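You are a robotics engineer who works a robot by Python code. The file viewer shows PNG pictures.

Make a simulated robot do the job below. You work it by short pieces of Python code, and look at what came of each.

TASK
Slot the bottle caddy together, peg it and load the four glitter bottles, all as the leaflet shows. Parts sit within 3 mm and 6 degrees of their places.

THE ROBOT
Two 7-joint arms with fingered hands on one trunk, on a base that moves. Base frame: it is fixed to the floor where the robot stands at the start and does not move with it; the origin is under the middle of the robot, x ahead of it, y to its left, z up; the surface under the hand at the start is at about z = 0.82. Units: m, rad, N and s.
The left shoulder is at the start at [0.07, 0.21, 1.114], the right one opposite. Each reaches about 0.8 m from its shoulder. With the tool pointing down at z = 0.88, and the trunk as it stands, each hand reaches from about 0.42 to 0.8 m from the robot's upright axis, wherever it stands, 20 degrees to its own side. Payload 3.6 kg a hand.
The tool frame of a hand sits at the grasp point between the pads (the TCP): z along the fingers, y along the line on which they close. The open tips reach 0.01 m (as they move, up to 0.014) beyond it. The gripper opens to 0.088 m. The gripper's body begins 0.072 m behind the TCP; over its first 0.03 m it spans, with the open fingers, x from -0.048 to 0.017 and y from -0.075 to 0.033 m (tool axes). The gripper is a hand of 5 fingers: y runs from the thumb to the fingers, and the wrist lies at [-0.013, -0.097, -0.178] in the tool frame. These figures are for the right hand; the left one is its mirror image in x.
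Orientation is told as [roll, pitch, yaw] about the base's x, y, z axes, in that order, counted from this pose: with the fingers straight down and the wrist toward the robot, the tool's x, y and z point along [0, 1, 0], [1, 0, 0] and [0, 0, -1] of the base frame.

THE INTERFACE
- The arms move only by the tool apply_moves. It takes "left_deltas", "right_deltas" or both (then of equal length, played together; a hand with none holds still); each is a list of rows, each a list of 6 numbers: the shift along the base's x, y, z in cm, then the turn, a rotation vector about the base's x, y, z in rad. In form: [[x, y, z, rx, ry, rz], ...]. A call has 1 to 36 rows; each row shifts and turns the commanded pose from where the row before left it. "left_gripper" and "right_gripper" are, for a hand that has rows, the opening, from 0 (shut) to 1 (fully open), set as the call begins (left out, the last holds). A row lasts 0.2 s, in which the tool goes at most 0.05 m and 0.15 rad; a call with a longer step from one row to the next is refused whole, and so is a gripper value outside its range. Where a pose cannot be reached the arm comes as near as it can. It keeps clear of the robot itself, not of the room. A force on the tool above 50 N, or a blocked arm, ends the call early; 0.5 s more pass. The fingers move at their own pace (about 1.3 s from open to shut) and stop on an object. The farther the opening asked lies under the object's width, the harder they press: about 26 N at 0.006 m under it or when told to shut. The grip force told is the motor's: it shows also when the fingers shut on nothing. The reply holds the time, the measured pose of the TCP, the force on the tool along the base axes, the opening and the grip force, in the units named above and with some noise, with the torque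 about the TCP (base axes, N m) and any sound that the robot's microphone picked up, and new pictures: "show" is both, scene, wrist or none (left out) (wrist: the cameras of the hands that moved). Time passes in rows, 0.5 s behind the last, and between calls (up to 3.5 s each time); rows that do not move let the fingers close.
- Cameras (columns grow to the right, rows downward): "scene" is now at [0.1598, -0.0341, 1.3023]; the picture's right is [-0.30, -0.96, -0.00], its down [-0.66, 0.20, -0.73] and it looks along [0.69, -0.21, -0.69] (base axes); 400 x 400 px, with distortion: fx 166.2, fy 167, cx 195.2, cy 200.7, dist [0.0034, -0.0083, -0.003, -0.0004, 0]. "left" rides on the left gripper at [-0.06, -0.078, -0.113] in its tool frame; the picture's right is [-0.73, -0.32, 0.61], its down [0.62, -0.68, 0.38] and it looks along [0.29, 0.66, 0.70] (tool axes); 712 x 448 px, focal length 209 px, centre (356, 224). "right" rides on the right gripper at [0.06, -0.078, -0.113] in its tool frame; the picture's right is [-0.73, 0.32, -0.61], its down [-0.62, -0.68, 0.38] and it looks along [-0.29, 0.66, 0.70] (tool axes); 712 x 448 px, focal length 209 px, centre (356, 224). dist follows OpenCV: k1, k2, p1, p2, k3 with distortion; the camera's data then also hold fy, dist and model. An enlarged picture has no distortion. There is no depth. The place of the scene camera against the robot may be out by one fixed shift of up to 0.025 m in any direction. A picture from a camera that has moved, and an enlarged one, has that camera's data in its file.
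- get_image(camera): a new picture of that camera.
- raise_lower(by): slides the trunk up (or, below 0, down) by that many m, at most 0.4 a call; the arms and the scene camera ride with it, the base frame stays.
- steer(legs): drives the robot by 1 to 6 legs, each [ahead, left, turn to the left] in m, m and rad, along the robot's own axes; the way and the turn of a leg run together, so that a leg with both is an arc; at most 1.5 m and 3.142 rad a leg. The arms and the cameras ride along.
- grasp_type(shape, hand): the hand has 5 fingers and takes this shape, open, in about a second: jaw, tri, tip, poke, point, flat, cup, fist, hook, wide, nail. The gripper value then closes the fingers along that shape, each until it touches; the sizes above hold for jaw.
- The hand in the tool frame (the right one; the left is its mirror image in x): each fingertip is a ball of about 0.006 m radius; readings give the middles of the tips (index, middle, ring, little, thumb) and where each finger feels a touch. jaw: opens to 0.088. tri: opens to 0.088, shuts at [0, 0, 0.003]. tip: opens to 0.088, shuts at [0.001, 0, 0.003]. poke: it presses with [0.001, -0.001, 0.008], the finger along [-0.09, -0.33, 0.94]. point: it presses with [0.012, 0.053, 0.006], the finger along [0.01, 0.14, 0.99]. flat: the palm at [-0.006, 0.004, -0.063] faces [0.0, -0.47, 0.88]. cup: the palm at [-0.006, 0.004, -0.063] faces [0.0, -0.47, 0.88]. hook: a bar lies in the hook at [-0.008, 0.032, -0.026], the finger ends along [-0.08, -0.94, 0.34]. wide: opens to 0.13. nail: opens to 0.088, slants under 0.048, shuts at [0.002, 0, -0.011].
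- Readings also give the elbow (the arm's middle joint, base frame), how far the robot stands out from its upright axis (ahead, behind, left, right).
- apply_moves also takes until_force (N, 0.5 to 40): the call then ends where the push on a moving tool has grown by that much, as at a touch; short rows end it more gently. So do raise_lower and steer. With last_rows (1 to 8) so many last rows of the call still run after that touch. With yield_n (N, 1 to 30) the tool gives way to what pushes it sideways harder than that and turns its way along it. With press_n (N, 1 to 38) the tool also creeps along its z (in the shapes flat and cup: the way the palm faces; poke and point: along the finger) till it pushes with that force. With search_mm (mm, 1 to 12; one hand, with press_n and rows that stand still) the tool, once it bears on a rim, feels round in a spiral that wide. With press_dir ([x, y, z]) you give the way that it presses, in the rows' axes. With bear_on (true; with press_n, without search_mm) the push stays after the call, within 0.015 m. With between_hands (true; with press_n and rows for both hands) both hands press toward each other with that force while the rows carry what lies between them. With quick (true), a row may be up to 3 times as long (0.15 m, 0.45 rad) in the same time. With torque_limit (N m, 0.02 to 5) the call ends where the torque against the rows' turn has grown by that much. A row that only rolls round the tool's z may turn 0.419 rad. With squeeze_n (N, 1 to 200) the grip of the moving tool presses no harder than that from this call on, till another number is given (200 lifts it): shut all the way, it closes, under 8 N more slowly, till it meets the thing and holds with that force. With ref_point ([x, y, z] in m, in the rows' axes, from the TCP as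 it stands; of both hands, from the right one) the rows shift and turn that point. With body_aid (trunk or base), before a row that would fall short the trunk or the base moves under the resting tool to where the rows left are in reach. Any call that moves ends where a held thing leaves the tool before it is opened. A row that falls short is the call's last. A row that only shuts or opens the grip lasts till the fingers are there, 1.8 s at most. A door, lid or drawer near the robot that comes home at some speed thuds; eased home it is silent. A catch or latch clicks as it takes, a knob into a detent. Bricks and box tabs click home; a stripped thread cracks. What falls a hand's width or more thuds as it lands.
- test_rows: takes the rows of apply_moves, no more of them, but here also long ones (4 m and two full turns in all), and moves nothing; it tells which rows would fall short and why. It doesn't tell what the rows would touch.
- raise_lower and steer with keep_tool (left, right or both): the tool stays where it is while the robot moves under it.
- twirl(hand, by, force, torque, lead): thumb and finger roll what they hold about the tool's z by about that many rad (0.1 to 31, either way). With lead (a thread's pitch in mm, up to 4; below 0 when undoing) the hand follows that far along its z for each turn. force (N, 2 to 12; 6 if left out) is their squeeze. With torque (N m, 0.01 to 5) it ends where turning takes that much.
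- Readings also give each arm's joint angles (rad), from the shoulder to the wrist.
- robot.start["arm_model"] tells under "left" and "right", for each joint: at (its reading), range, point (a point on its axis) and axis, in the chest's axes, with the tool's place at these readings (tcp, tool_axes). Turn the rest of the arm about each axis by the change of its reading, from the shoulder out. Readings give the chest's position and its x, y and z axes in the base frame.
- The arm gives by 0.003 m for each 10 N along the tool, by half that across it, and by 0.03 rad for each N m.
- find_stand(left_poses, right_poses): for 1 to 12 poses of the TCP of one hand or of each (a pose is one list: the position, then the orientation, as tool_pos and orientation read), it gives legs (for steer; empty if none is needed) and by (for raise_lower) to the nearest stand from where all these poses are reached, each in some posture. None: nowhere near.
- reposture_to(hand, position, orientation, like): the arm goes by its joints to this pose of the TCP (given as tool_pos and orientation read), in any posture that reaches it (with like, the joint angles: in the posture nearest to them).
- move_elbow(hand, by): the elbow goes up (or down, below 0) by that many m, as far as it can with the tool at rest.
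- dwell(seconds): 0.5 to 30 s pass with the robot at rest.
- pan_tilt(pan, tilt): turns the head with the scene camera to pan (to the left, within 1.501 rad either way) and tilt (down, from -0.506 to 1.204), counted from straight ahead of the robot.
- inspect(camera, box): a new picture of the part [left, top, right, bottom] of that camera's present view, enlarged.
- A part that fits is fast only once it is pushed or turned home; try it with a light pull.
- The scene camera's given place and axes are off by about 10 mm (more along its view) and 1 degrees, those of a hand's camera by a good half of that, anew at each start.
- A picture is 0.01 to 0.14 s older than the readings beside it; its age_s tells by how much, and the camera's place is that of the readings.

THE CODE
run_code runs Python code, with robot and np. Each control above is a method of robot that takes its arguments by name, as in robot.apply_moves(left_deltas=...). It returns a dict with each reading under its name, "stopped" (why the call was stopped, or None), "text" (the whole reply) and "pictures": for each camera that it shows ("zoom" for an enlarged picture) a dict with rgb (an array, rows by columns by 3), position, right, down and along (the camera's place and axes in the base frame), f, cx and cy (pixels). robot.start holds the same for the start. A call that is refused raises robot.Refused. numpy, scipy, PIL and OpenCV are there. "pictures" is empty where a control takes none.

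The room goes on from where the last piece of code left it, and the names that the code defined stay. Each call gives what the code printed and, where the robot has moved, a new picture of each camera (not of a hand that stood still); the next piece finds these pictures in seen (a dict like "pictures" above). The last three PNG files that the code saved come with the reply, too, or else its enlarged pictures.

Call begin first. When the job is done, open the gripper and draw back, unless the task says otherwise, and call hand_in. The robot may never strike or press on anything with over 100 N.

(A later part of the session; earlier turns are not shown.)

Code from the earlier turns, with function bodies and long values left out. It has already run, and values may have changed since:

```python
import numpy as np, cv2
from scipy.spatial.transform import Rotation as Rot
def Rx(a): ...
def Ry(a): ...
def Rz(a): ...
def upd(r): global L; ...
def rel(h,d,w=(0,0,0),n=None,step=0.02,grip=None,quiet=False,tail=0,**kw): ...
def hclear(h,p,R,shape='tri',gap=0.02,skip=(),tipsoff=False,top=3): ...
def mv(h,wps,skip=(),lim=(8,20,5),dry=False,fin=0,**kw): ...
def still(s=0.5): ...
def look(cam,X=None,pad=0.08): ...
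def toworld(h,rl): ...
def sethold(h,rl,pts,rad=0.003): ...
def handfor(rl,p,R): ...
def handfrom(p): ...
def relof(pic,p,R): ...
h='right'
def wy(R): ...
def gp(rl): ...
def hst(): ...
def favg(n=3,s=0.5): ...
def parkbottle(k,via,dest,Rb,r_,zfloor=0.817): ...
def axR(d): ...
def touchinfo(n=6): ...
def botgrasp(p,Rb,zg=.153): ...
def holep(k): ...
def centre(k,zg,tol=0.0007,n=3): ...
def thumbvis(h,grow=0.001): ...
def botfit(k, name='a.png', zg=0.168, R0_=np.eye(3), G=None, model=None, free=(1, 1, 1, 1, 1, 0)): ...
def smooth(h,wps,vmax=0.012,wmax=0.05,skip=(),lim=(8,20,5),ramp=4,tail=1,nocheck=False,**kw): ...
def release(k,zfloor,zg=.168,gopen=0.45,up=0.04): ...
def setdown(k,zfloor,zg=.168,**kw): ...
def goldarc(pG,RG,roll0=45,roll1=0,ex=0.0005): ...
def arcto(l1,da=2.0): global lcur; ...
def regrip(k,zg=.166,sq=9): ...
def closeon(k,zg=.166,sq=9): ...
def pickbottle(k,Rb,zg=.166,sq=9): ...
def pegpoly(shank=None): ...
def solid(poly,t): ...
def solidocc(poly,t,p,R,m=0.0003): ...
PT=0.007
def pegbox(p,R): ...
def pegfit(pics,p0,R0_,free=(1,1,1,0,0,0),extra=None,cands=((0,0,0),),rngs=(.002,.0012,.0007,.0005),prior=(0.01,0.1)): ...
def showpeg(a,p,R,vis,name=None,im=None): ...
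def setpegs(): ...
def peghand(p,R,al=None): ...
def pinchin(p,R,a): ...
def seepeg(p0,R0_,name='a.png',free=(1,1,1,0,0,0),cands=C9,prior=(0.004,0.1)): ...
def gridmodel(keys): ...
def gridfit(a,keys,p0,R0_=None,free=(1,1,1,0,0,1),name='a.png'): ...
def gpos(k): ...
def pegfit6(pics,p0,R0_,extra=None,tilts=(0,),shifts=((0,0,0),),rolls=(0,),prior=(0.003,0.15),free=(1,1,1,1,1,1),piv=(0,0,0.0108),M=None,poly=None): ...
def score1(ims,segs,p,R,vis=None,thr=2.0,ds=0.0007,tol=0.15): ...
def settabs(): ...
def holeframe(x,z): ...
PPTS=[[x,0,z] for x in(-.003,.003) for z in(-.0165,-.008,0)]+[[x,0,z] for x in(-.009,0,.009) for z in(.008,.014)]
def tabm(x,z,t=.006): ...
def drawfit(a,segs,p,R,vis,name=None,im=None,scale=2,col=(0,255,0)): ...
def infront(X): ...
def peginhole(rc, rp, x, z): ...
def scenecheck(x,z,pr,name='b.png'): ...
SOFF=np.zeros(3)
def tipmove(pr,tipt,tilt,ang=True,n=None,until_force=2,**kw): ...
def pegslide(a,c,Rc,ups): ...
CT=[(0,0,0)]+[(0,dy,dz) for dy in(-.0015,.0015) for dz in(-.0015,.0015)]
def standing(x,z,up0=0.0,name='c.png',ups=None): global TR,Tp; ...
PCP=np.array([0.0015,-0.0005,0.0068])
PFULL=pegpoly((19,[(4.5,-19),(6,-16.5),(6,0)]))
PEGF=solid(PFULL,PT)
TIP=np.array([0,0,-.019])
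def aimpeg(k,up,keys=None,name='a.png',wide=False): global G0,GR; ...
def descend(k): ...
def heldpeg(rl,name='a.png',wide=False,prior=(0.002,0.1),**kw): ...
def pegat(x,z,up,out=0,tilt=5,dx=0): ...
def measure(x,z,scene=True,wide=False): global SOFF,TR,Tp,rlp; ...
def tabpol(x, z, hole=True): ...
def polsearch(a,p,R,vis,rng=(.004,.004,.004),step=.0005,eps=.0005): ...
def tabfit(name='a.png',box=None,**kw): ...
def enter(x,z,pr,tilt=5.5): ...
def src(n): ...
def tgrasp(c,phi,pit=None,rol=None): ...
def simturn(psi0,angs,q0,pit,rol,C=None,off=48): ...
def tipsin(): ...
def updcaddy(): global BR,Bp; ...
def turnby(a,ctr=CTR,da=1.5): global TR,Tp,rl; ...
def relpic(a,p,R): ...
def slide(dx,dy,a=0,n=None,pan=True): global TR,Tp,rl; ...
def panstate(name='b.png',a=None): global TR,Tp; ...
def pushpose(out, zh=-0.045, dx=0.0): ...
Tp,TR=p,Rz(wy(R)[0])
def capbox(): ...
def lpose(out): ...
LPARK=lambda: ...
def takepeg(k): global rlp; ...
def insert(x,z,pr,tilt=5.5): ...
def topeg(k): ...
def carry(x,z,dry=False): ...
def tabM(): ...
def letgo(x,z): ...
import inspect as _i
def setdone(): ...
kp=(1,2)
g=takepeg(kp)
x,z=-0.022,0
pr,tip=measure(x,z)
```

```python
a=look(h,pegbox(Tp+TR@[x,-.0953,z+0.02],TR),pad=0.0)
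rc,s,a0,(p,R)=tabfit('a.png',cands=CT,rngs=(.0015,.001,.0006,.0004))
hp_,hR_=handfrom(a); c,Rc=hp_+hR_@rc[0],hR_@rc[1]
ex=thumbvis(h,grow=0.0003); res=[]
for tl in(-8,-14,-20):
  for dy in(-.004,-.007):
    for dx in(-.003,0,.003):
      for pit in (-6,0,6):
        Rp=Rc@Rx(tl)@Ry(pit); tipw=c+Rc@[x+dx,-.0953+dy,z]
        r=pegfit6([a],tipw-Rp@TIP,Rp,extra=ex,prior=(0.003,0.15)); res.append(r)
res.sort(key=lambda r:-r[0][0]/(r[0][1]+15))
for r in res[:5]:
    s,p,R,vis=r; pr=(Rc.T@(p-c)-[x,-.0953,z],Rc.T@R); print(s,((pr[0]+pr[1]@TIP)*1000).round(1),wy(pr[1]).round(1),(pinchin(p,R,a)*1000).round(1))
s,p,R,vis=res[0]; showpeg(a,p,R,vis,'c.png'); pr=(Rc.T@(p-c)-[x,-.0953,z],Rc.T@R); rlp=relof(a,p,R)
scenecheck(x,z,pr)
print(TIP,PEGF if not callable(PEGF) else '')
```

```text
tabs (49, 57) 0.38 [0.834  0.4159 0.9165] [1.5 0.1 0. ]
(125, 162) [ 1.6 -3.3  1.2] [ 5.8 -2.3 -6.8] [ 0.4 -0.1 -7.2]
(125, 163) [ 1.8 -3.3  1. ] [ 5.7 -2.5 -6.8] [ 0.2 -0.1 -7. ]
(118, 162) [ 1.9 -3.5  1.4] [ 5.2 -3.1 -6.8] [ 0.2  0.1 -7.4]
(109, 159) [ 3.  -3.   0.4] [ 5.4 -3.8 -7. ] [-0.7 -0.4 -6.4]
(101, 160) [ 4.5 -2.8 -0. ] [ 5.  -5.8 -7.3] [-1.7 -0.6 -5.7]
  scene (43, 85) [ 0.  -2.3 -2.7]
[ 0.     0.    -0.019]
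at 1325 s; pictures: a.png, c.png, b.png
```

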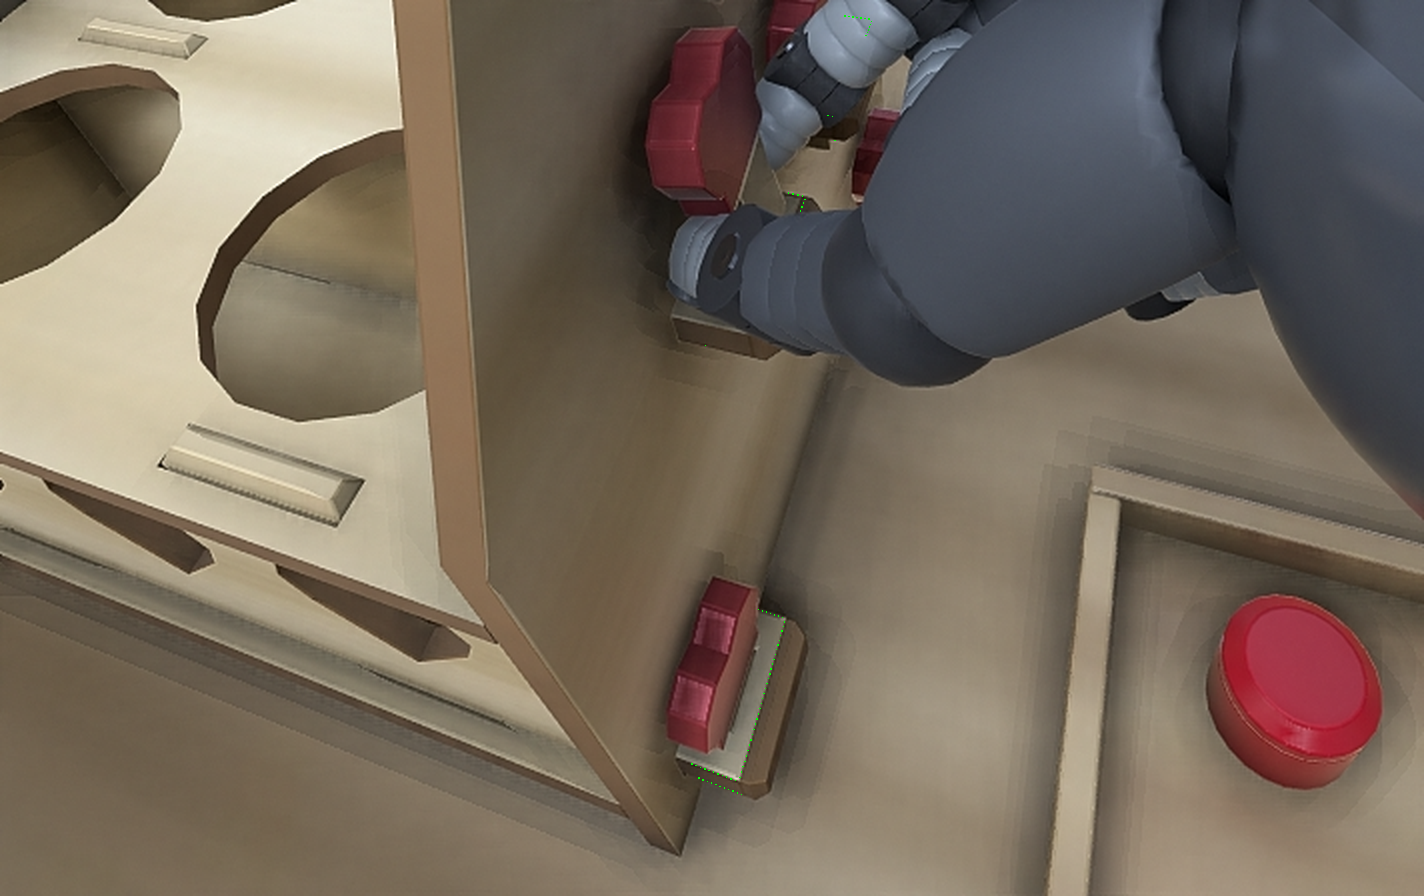

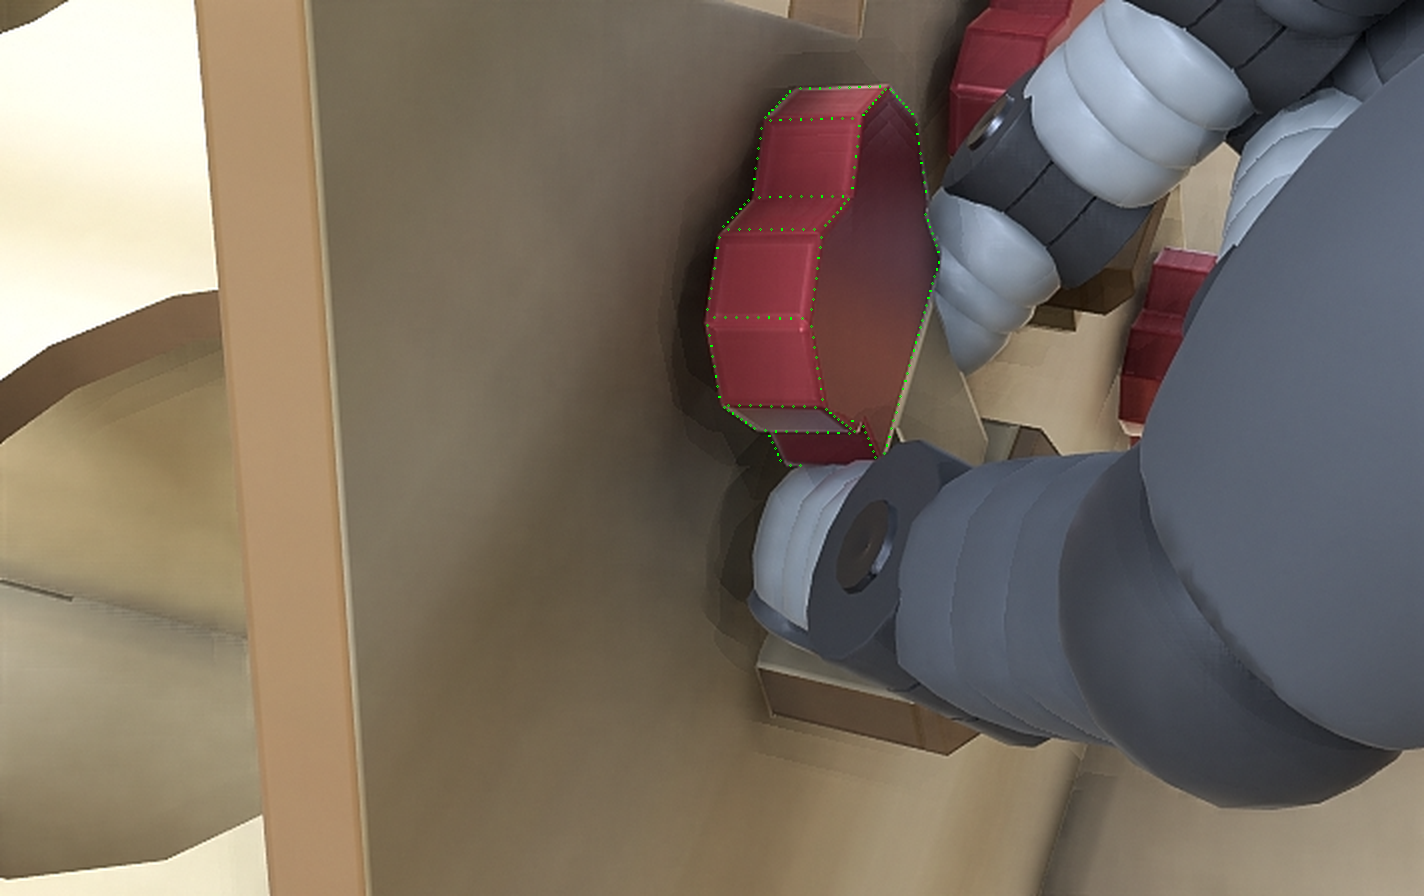

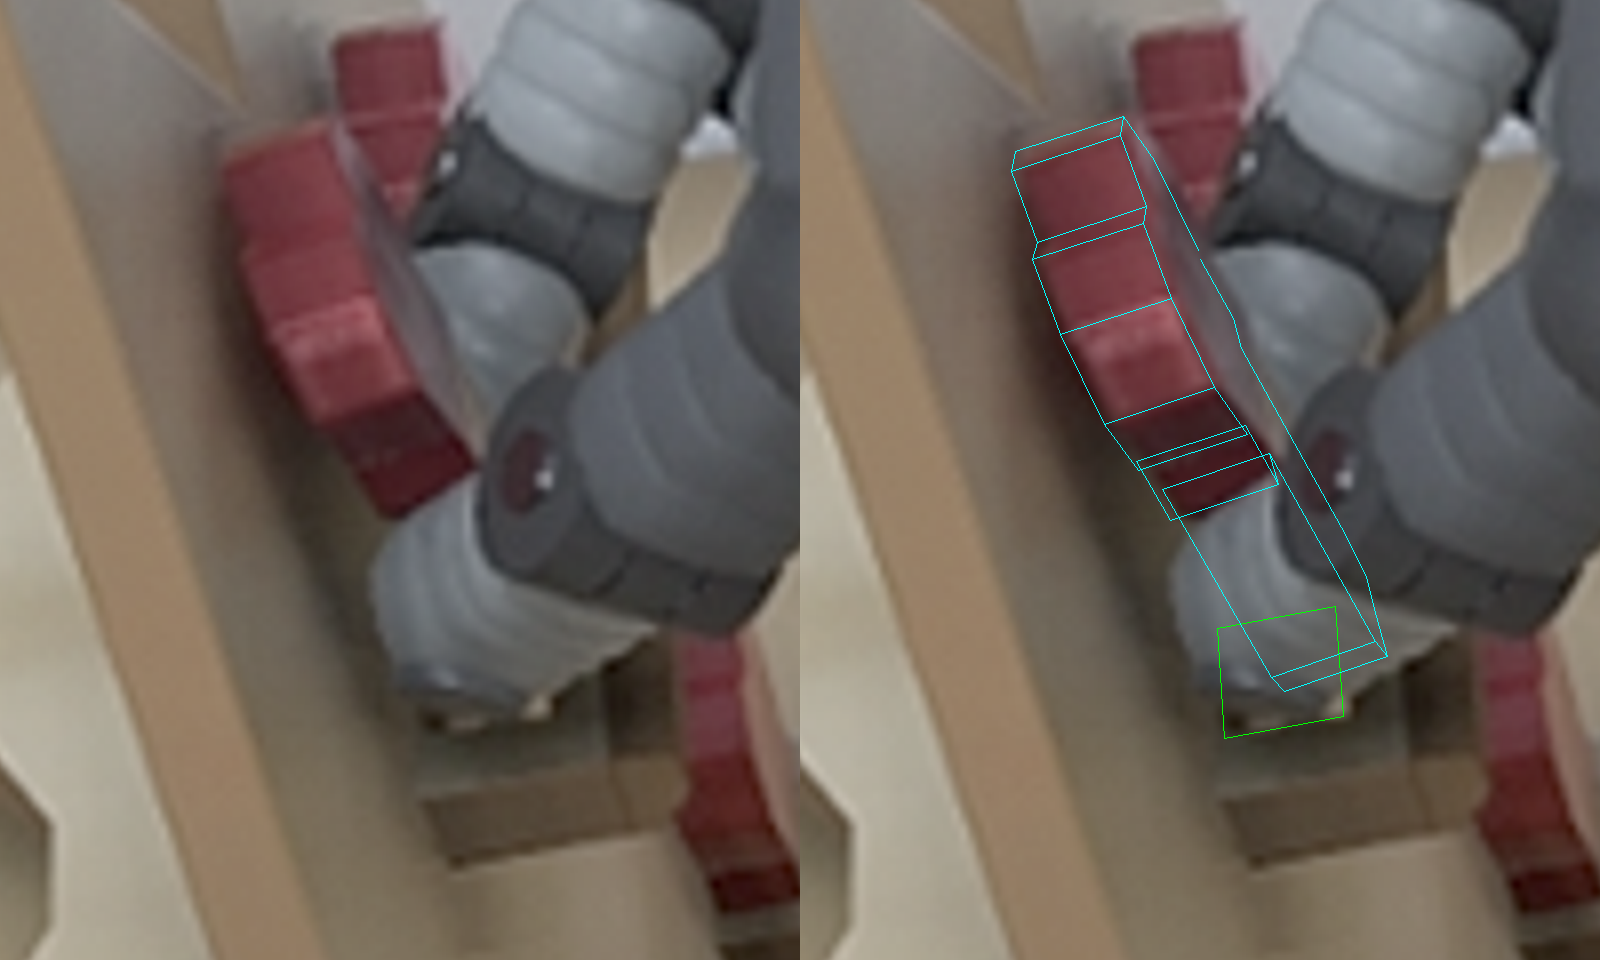

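```python
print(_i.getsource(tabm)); print(PFULL,PT,PCP)
sethold(h,rlp,PPTS,0.0035)
rel(h,TR@[0,-0.002,0.003],n=2,tail=1,until_force=2,quiet=True); hst()
rel(h,TR@[0,-0.008,0.002],n=3,tail=3,until_force=2,quiet=True); hst()
pr,tip=measure(x,z)
```

```text
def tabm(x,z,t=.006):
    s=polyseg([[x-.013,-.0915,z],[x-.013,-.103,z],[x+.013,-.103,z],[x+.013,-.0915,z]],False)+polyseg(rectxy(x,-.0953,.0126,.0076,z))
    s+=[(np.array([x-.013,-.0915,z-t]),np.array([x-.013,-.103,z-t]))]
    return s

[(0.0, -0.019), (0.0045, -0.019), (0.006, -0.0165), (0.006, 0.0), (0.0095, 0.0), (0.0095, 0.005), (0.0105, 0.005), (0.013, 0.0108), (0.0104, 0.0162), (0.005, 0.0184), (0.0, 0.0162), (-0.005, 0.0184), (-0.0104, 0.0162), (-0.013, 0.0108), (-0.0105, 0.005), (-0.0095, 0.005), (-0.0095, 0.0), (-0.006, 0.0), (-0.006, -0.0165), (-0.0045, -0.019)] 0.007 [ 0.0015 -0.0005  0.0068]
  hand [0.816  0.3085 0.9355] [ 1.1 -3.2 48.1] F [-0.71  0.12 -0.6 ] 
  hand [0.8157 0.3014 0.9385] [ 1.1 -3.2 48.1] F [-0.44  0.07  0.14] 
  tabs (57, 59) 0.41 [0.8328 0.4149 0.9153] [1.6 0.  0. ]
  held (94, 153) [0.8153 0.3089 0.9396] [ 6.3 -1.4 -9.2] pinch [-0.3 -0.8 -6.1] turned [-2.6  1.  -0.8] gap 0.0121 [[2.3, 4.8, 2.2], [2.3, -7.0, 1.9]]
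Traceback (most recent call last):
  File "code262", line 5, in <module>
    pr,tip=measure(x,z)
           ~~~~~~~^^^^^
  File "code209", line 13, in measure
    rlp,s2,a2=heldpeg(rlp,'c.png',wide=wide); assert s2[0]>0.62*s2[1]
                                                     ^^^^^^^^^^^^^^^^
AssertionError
at 1327 s; pictures: scene, right, a.png, c.png
```

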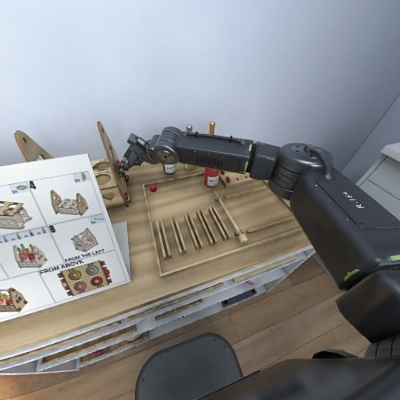

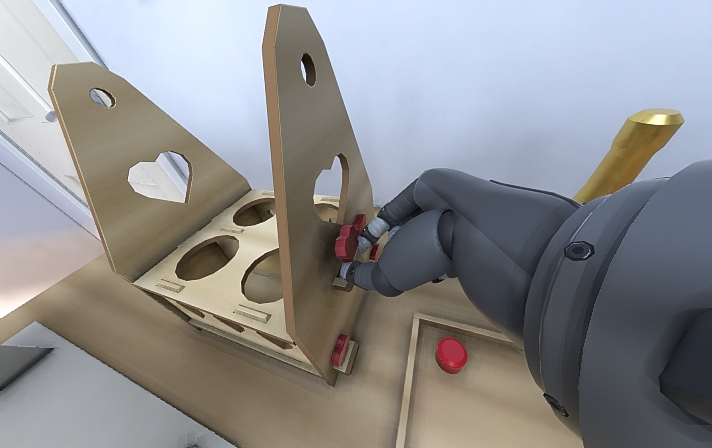

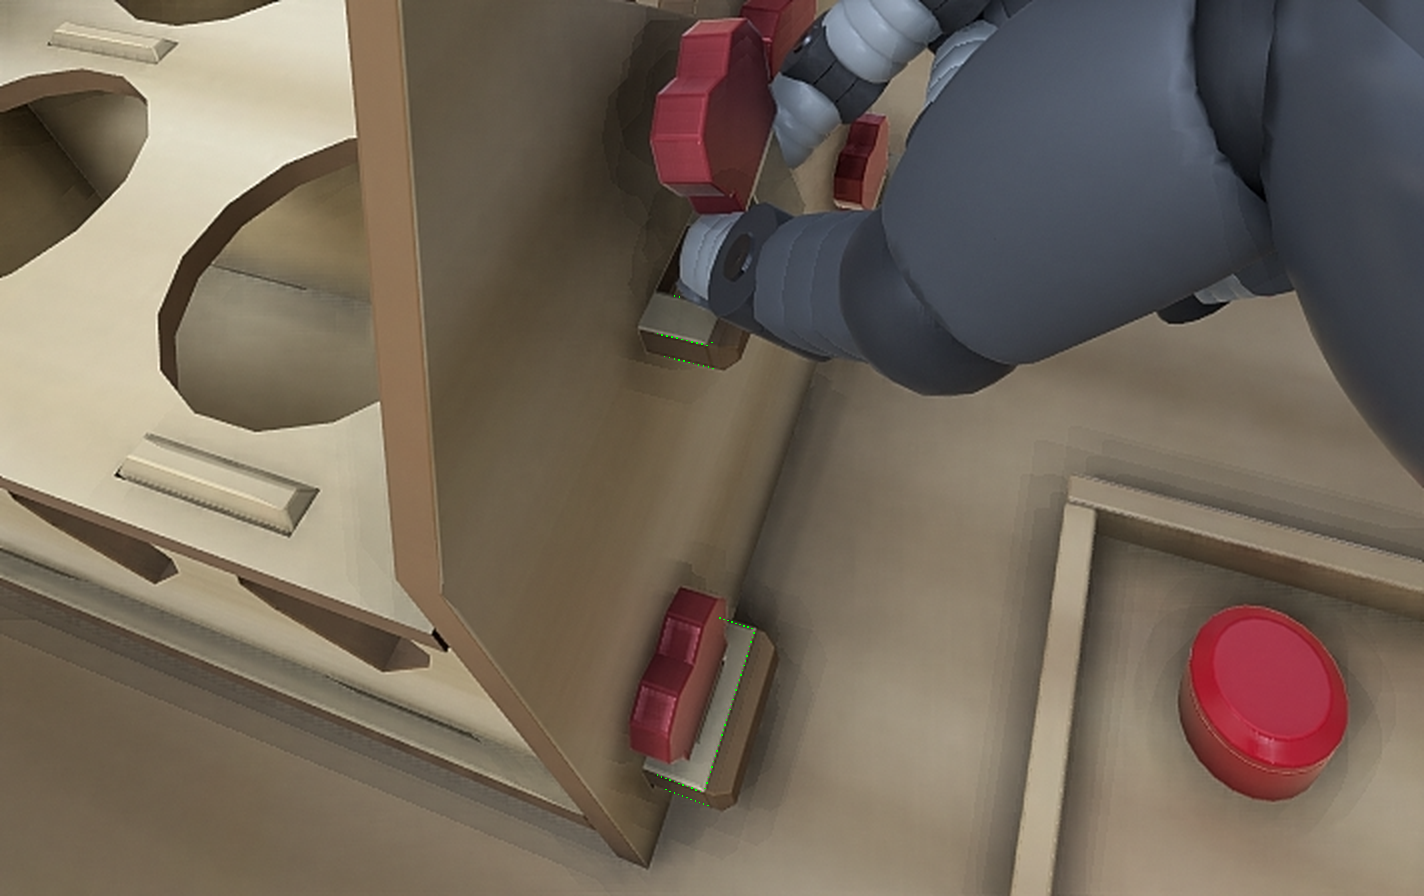

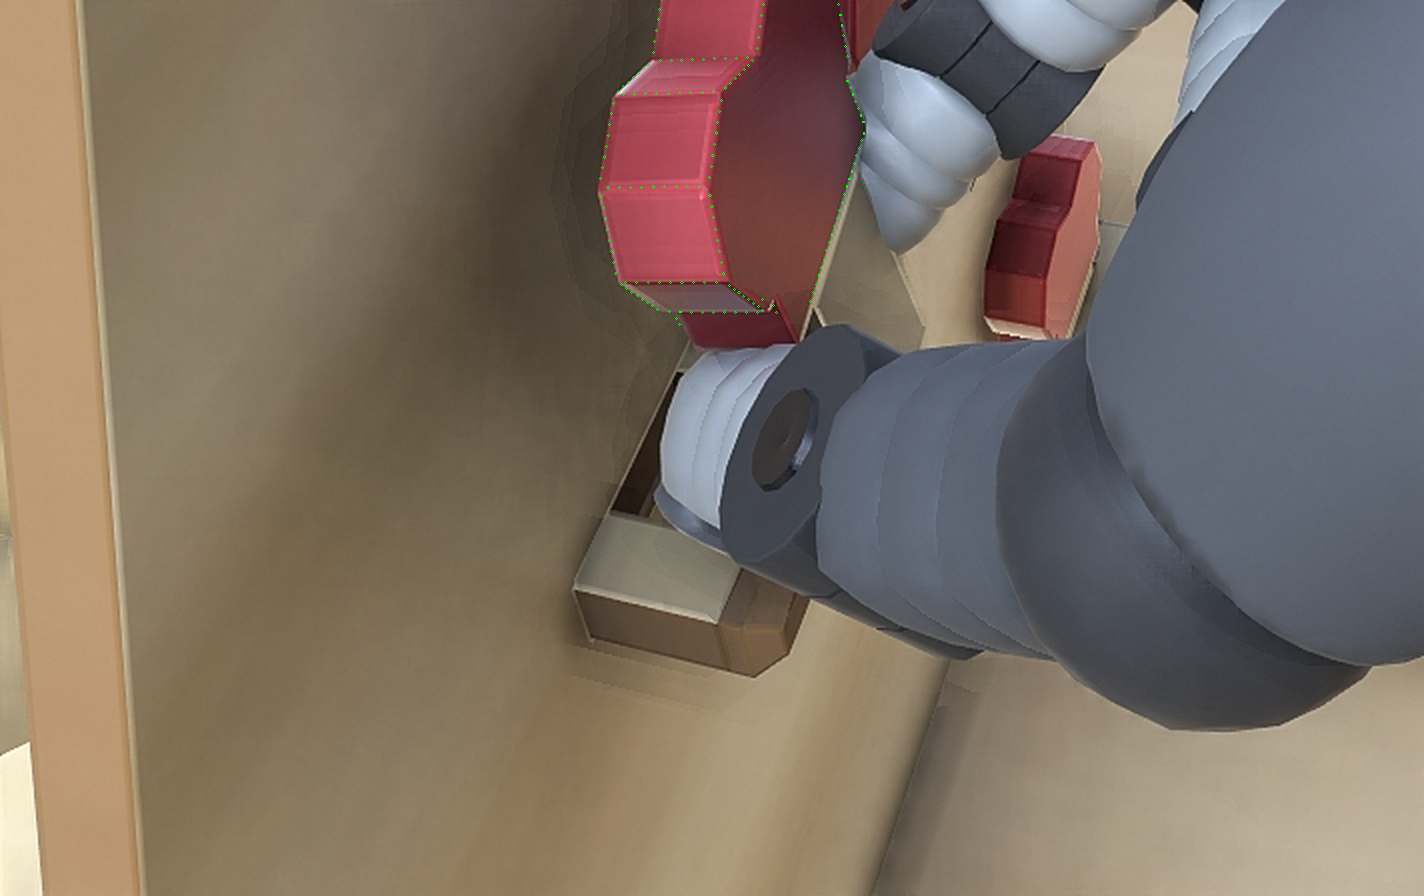

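```python
def heldpeg2(rl,name='c.png'):
    a=look(h,pegbox(*toworld(h,rl)),pad=0.0); hp_,hR_=handfrom(a); p0,R0_=hp_+hR_@rl[0],hR_@rl[1]
    ex=thumbvis(h,grow=0.0003); res=[]
    pc=hp_+hR_@PCP
    for tl in(0,-5,5,-10,10):
        Rq=R0_@Rx(tl); res.append(pegfit6([a],pc+Rq@R0_.T@(p0-pc),Rq,extra=ex,prior=(0.002,0.1)))
        if tl==0 and res[0][0][0]>0.75*res[0][0][1]: break
    s,p,R,vis=max(res,key=lambda r:r[0][0]/(r[0][1]+15))
    if name: showpeg(a,p,R,vis,name)
    o=relof(a,p,R); print('  held',s,p.round(4),wy(R).round(1),'pinch',(pinchin(p,R,a)*1000).round(1),'turned',np.degrees(Rot.from_matrix(rl[1].T@o[1]).as_rotvec()).round(1),'gap',L[h+'_finger_gap'])
    return o,s,a
def measure2(x,z,scene=True):
    global rlp,Tp,TR,SOFF
    rc,s,a,(p,R)=tabfit('a.png',cands=CT,rngs=(.0015,.001,.0006,.0004)); assert s[0]>0.4*s[1] and np.linalg.norm(p-Tp)<0.005
    Tp,TR=p,Rz(wy(R)[0])
    rlp,s2,a2=heldpeg2(rlp)
    pr=peginhole(rc,rlp,x,z); tip=pr[0]+pr[1]@TIP
    print('  TIP',(tip*1000).round(1),'peg ypr',wy(pr[1]).round(1))
    if scene: SOFF=scenecheck(x,z,pr)
    return pr,tip
pr,tip=measure2(x,z,False)
pt=np.array([0,-0.008,0.006])-Rx(6.5)@TIP
ph,Rh=handfor(rlp,Tp+TR@([x,-.0953,z]+pt),TR@Rx(6.5)); print(ph,wy(Rh)); mv(h,[(ph,Rh)],dry=True)
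ph2,Rh2=handfor(rlp,Tp+TR@([x,-.0953,z]+np.array([0,0,-0.006])-Rx(6.5)@TIP),TR@Rx(6.5)); print(hclear(h,ph2,Rh2,'tip',0.012,top=6))
```

```text
tabs (54, 56) 0.43 [0.833  0.4148 0.9153] [1.5 0.  0. ]
  held (118, 155) [0.8146 0.3084 0.9408] [ 6.5 -1.9 -8.9] pinch [ 0.4 -0.3 -7.3] turned [ 0.4 -0.5  0.1] gap 0.0121
  TIP [  1.7 -13.4   6.8] peg ypr [ 5.  -1.9 -8.9]
[0.8142 0.3026 0.9346] [  85.86  -63.24 -179.71]
check {'hand': (4, 'ER', 39), 'arm': (94, 'red'), 'held': (5, 'tab2R'), 'margin': 0.84, 'err': 0.0, 'q': array([ 1.29,  0.47, -1.41,  1.45,  0.97, -0.4 ,  1.66])} 
[(-4, 'ER', 39), (-2, 'tab2R', 39), (3, 'caddy', 39), (7, 'pin2', 22), (8, 'tab3R', 22), (56, 'pin1', 39)]
at 1327 s; pictures: scene, a.png, c.png
```

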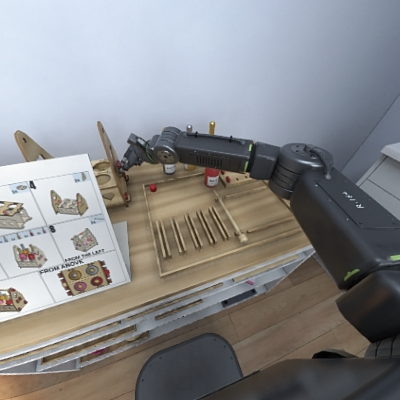

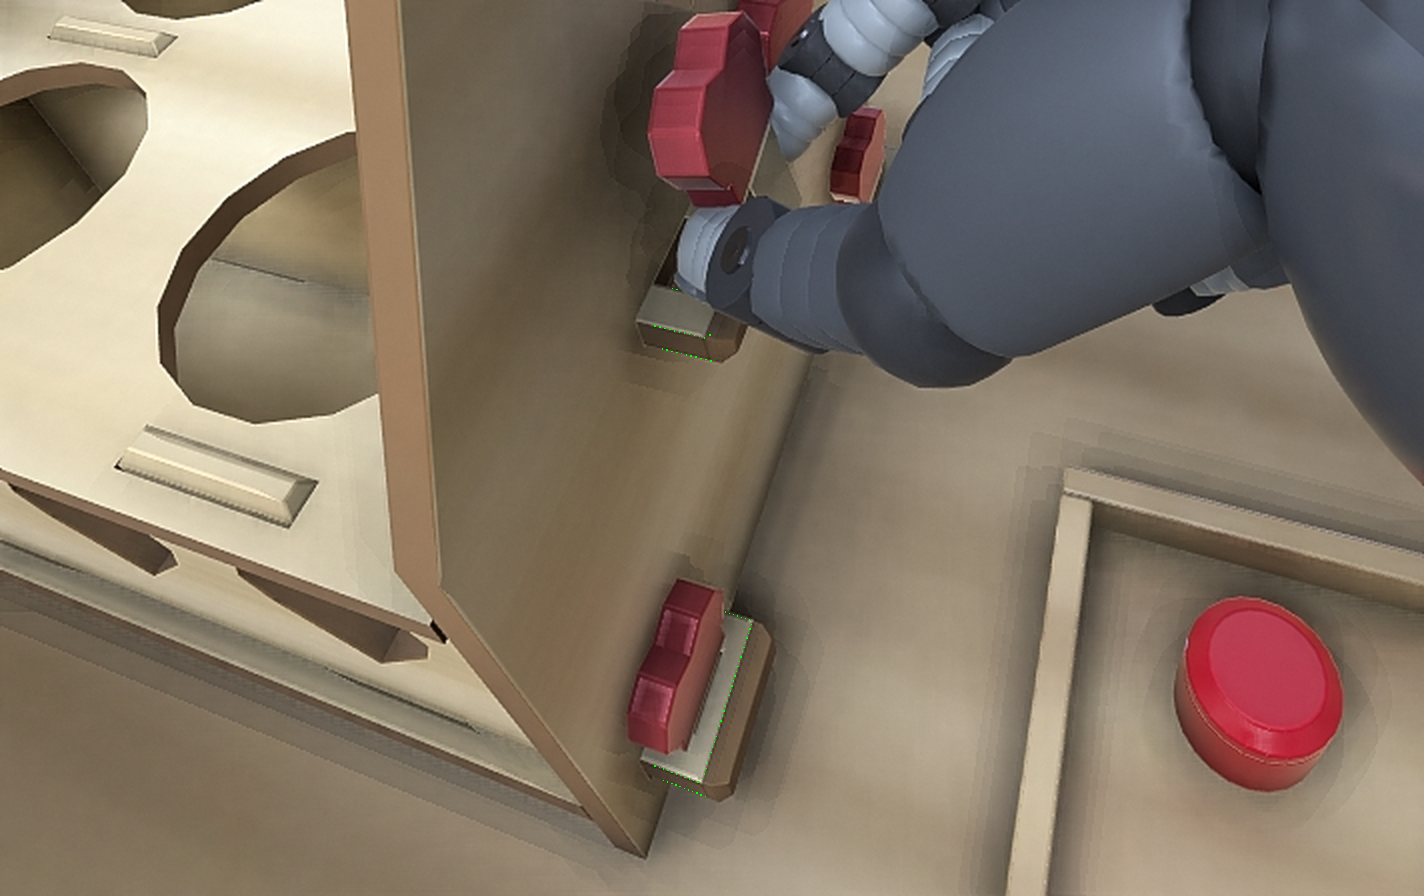

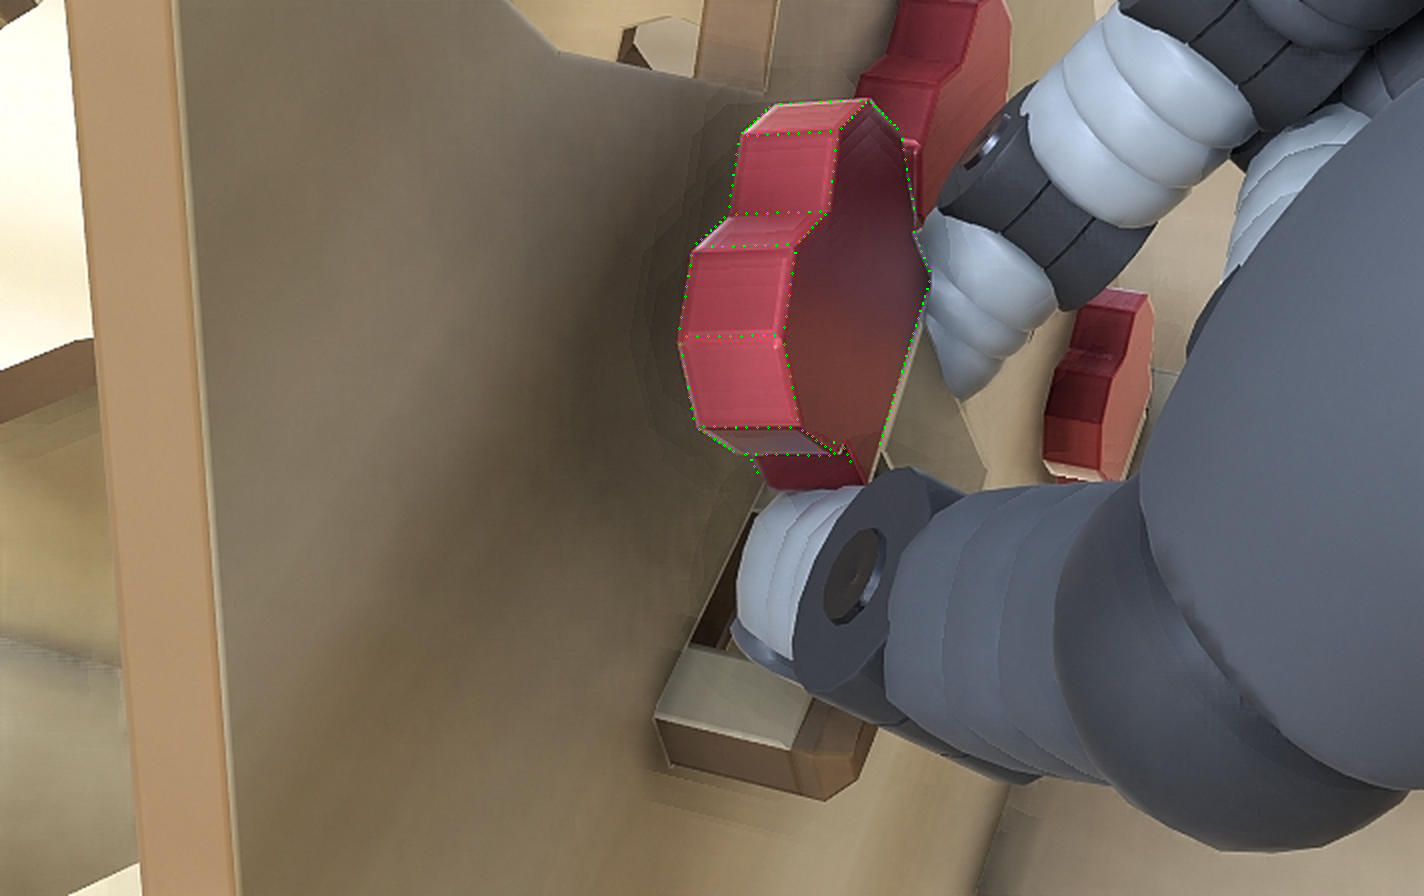

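```python
tipmove(pr,[0,-0.008,0.006],7); assert not L['stopped']
pr,tip=measure2(x,z)
```

```text
hand [0.8131 0.302  0.9362] [-4.   0.3 63.9] F [ 0.55 -0.1   0.14] 
  tabs (38, 42) 0.41 [0.8335 0.4165 0.9158] [1.5 0.  0. ]
  held (126, 157) [0.8137 0.309  0.9407] [ 1.1 -0.5  6.3] pinch [-0.2 -0.5 -6.9] turned [-1.  -0.5 -0.3] gap 0.0121
  TIP [-0.4 -9.5  6. ] peg ypr [-0.4 -0.5  6.3]
  scene (49, 85) [ 0.  -2.2 -2.4]
at 1330 s; pictures: scene, right, a.png, c.png, b.png
```

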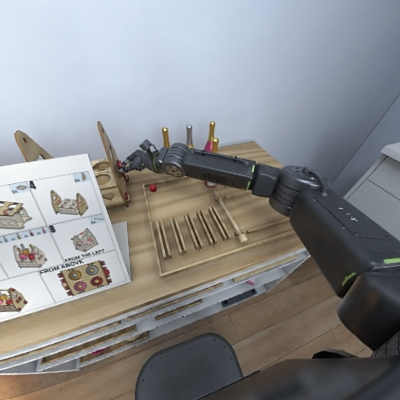

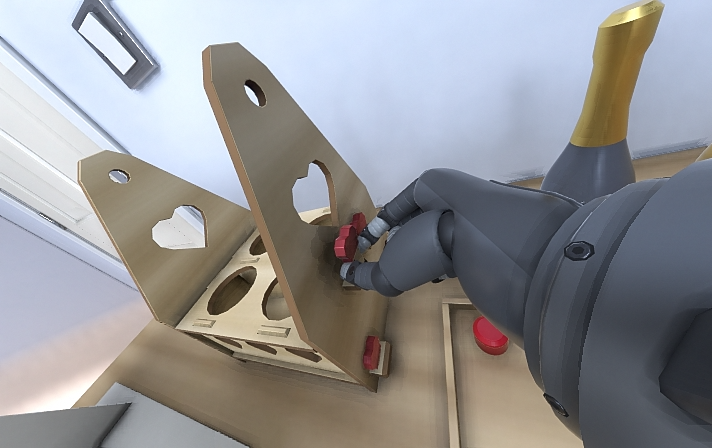

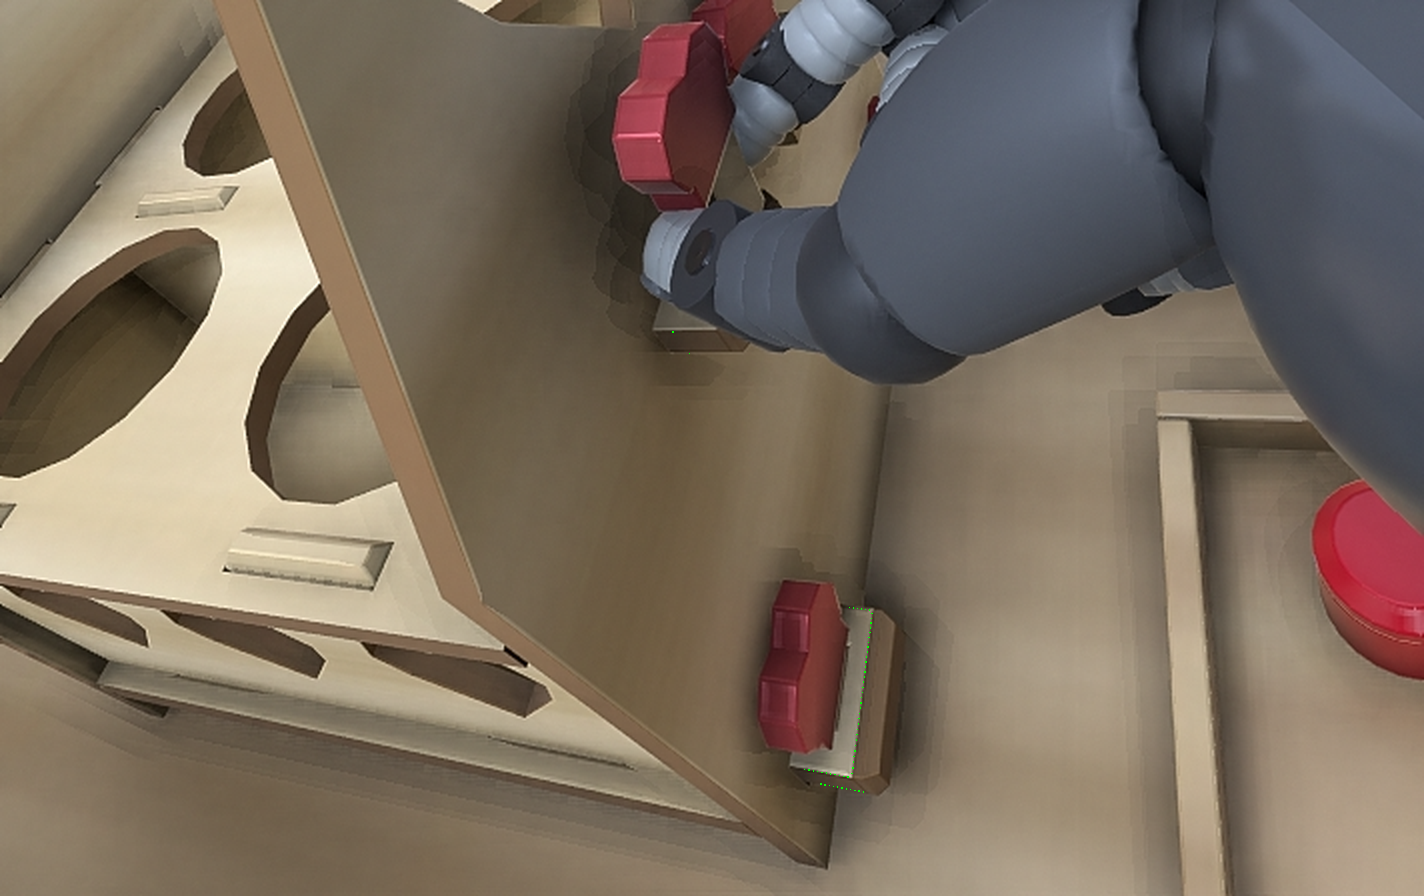

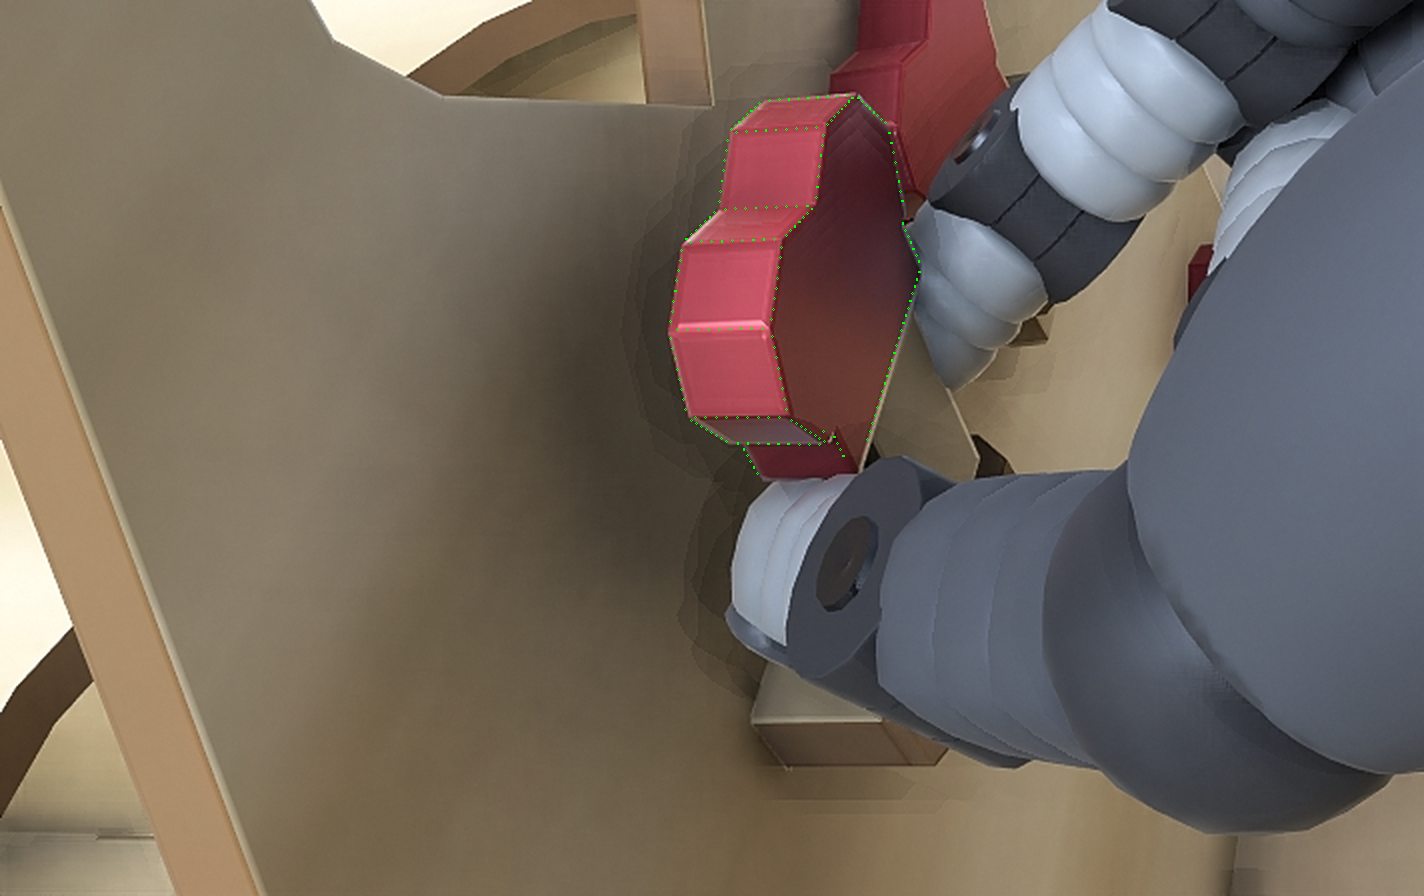

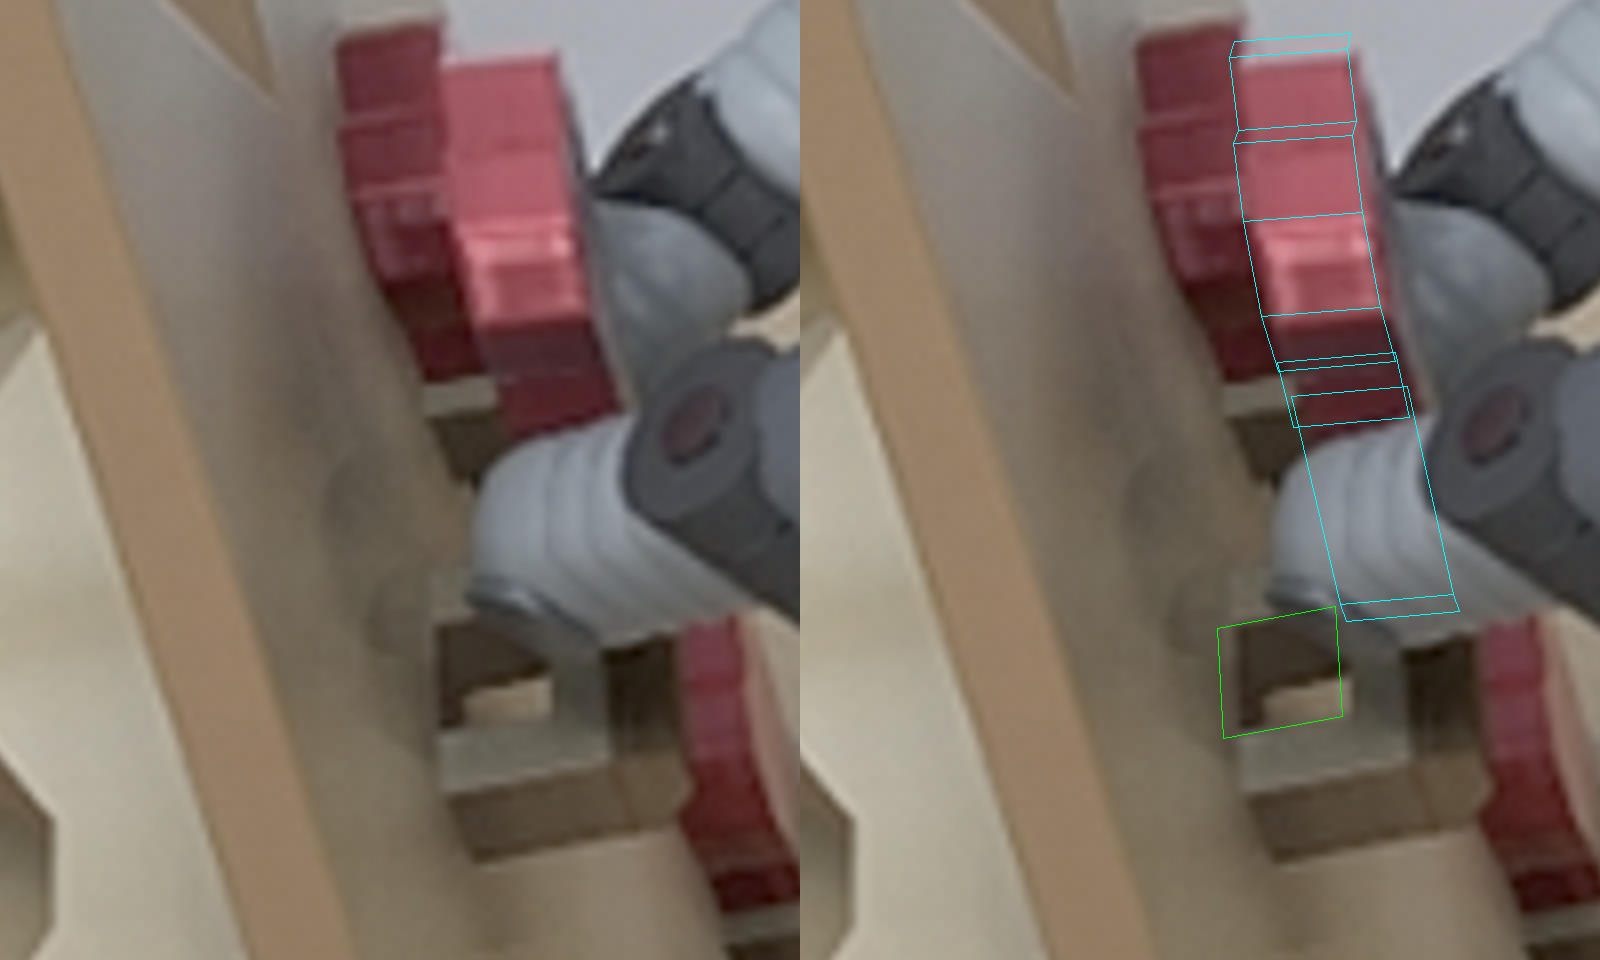

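```python
print([k for k in L if k.startswith('right')])
tips=np.array(L['right_fingertips']) if 'right_fingertips' in L else None
print(tips)
```

```text
['right_tool_pos', 'right_orientation', 'right_force', 'right_mean force', 'right_wrist_torque', 'right_finger_gap', 'right_gripper_force', 'right_shape', 'right_fingertips', 'right_touch', 'right_joint angles', 'right_elbow', "right joints allow a turn about the tool's z of"]
[[ 0.0012  0.0087  0.0031]
 [-0.0074 -0.0031 -0.0447]
 [-0.0216 -0.0055 -0.0523]
 [-0.0295 -0.0067 -0.0564]
 [ 0.0005 -0.0129  0.0012]]
at 1330 s; pictures: none, as the robot has not moved
```

```python
tipmove(pr,[0,-0.0018,0.0035],8); assert not L['stopped']
pr,tip=measure2(x,z); print(favg(h) if False else '')
```

```text
hand [0.8134 0.3084 0.9328] [-3.8  0.9 65.1] F [-0.19 -1.27  0.62] stopped in row 5 (right hand): the force on the tool changed by as much as was asked; the commanded pose now lies on the row's line, as far along as the tool got
Traceback (most recent call last):
  File "code266", line 1, in <module>
    tipmove(pr,[0,-0.0018,0.0035],8); assert not L['stopped']
                                             ^^^^^^^^^^^^^^^^
AssertionError
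at 1332 s; pictures: scene, right
```

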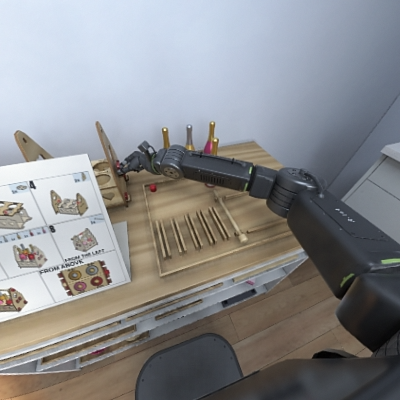

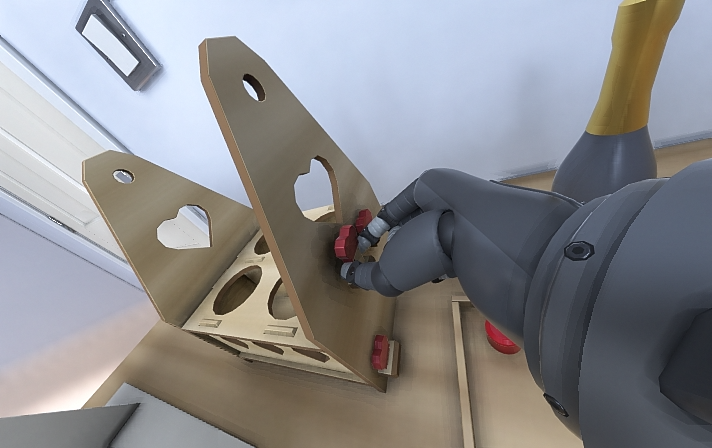

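```python
pr,tip=measure2(x,z); print(L['right_touch'],L['right_fingertips'])
still(1.0); hst()
```

```text
tabs (45, 62) 0.34 [0.8345 0.4153 0.9171] [1.3 0.  0. ]
  held (130, 160) [0.8144 0.3153 0.9384] [ 1.4 -0.3  7.2] pinch [-0.1 -0.3 -7.1] turned [-0.1 -0.2  0.2] gap 0.0125
  TIP [-0.4 -1.8  2.5] peg ypr [ 0.  -0.3  7.2]
  scene (39, 85) [ 0.  -1.1 -3.9]
[[0.0006, 0.0051, 0.0032], None, None, None, [0.0019, -0.0093, 0.0038]] [[0.0012, 0.0087, 0.0031], [-0.0074, -0.0031, -0.0447], [-0.0216, -0.0055, -0.0523], [-0.0295, -0.0067, -0.0564], [0.0005, -0.0129, 0.0012]]
  hand [0.8134 0.3084 0.9328] [-3.8  0.9 65.1] F [-0.05 -1.03 -0.35]
at 1332 s; pictures: scene, a.png, c.png, b.png
```

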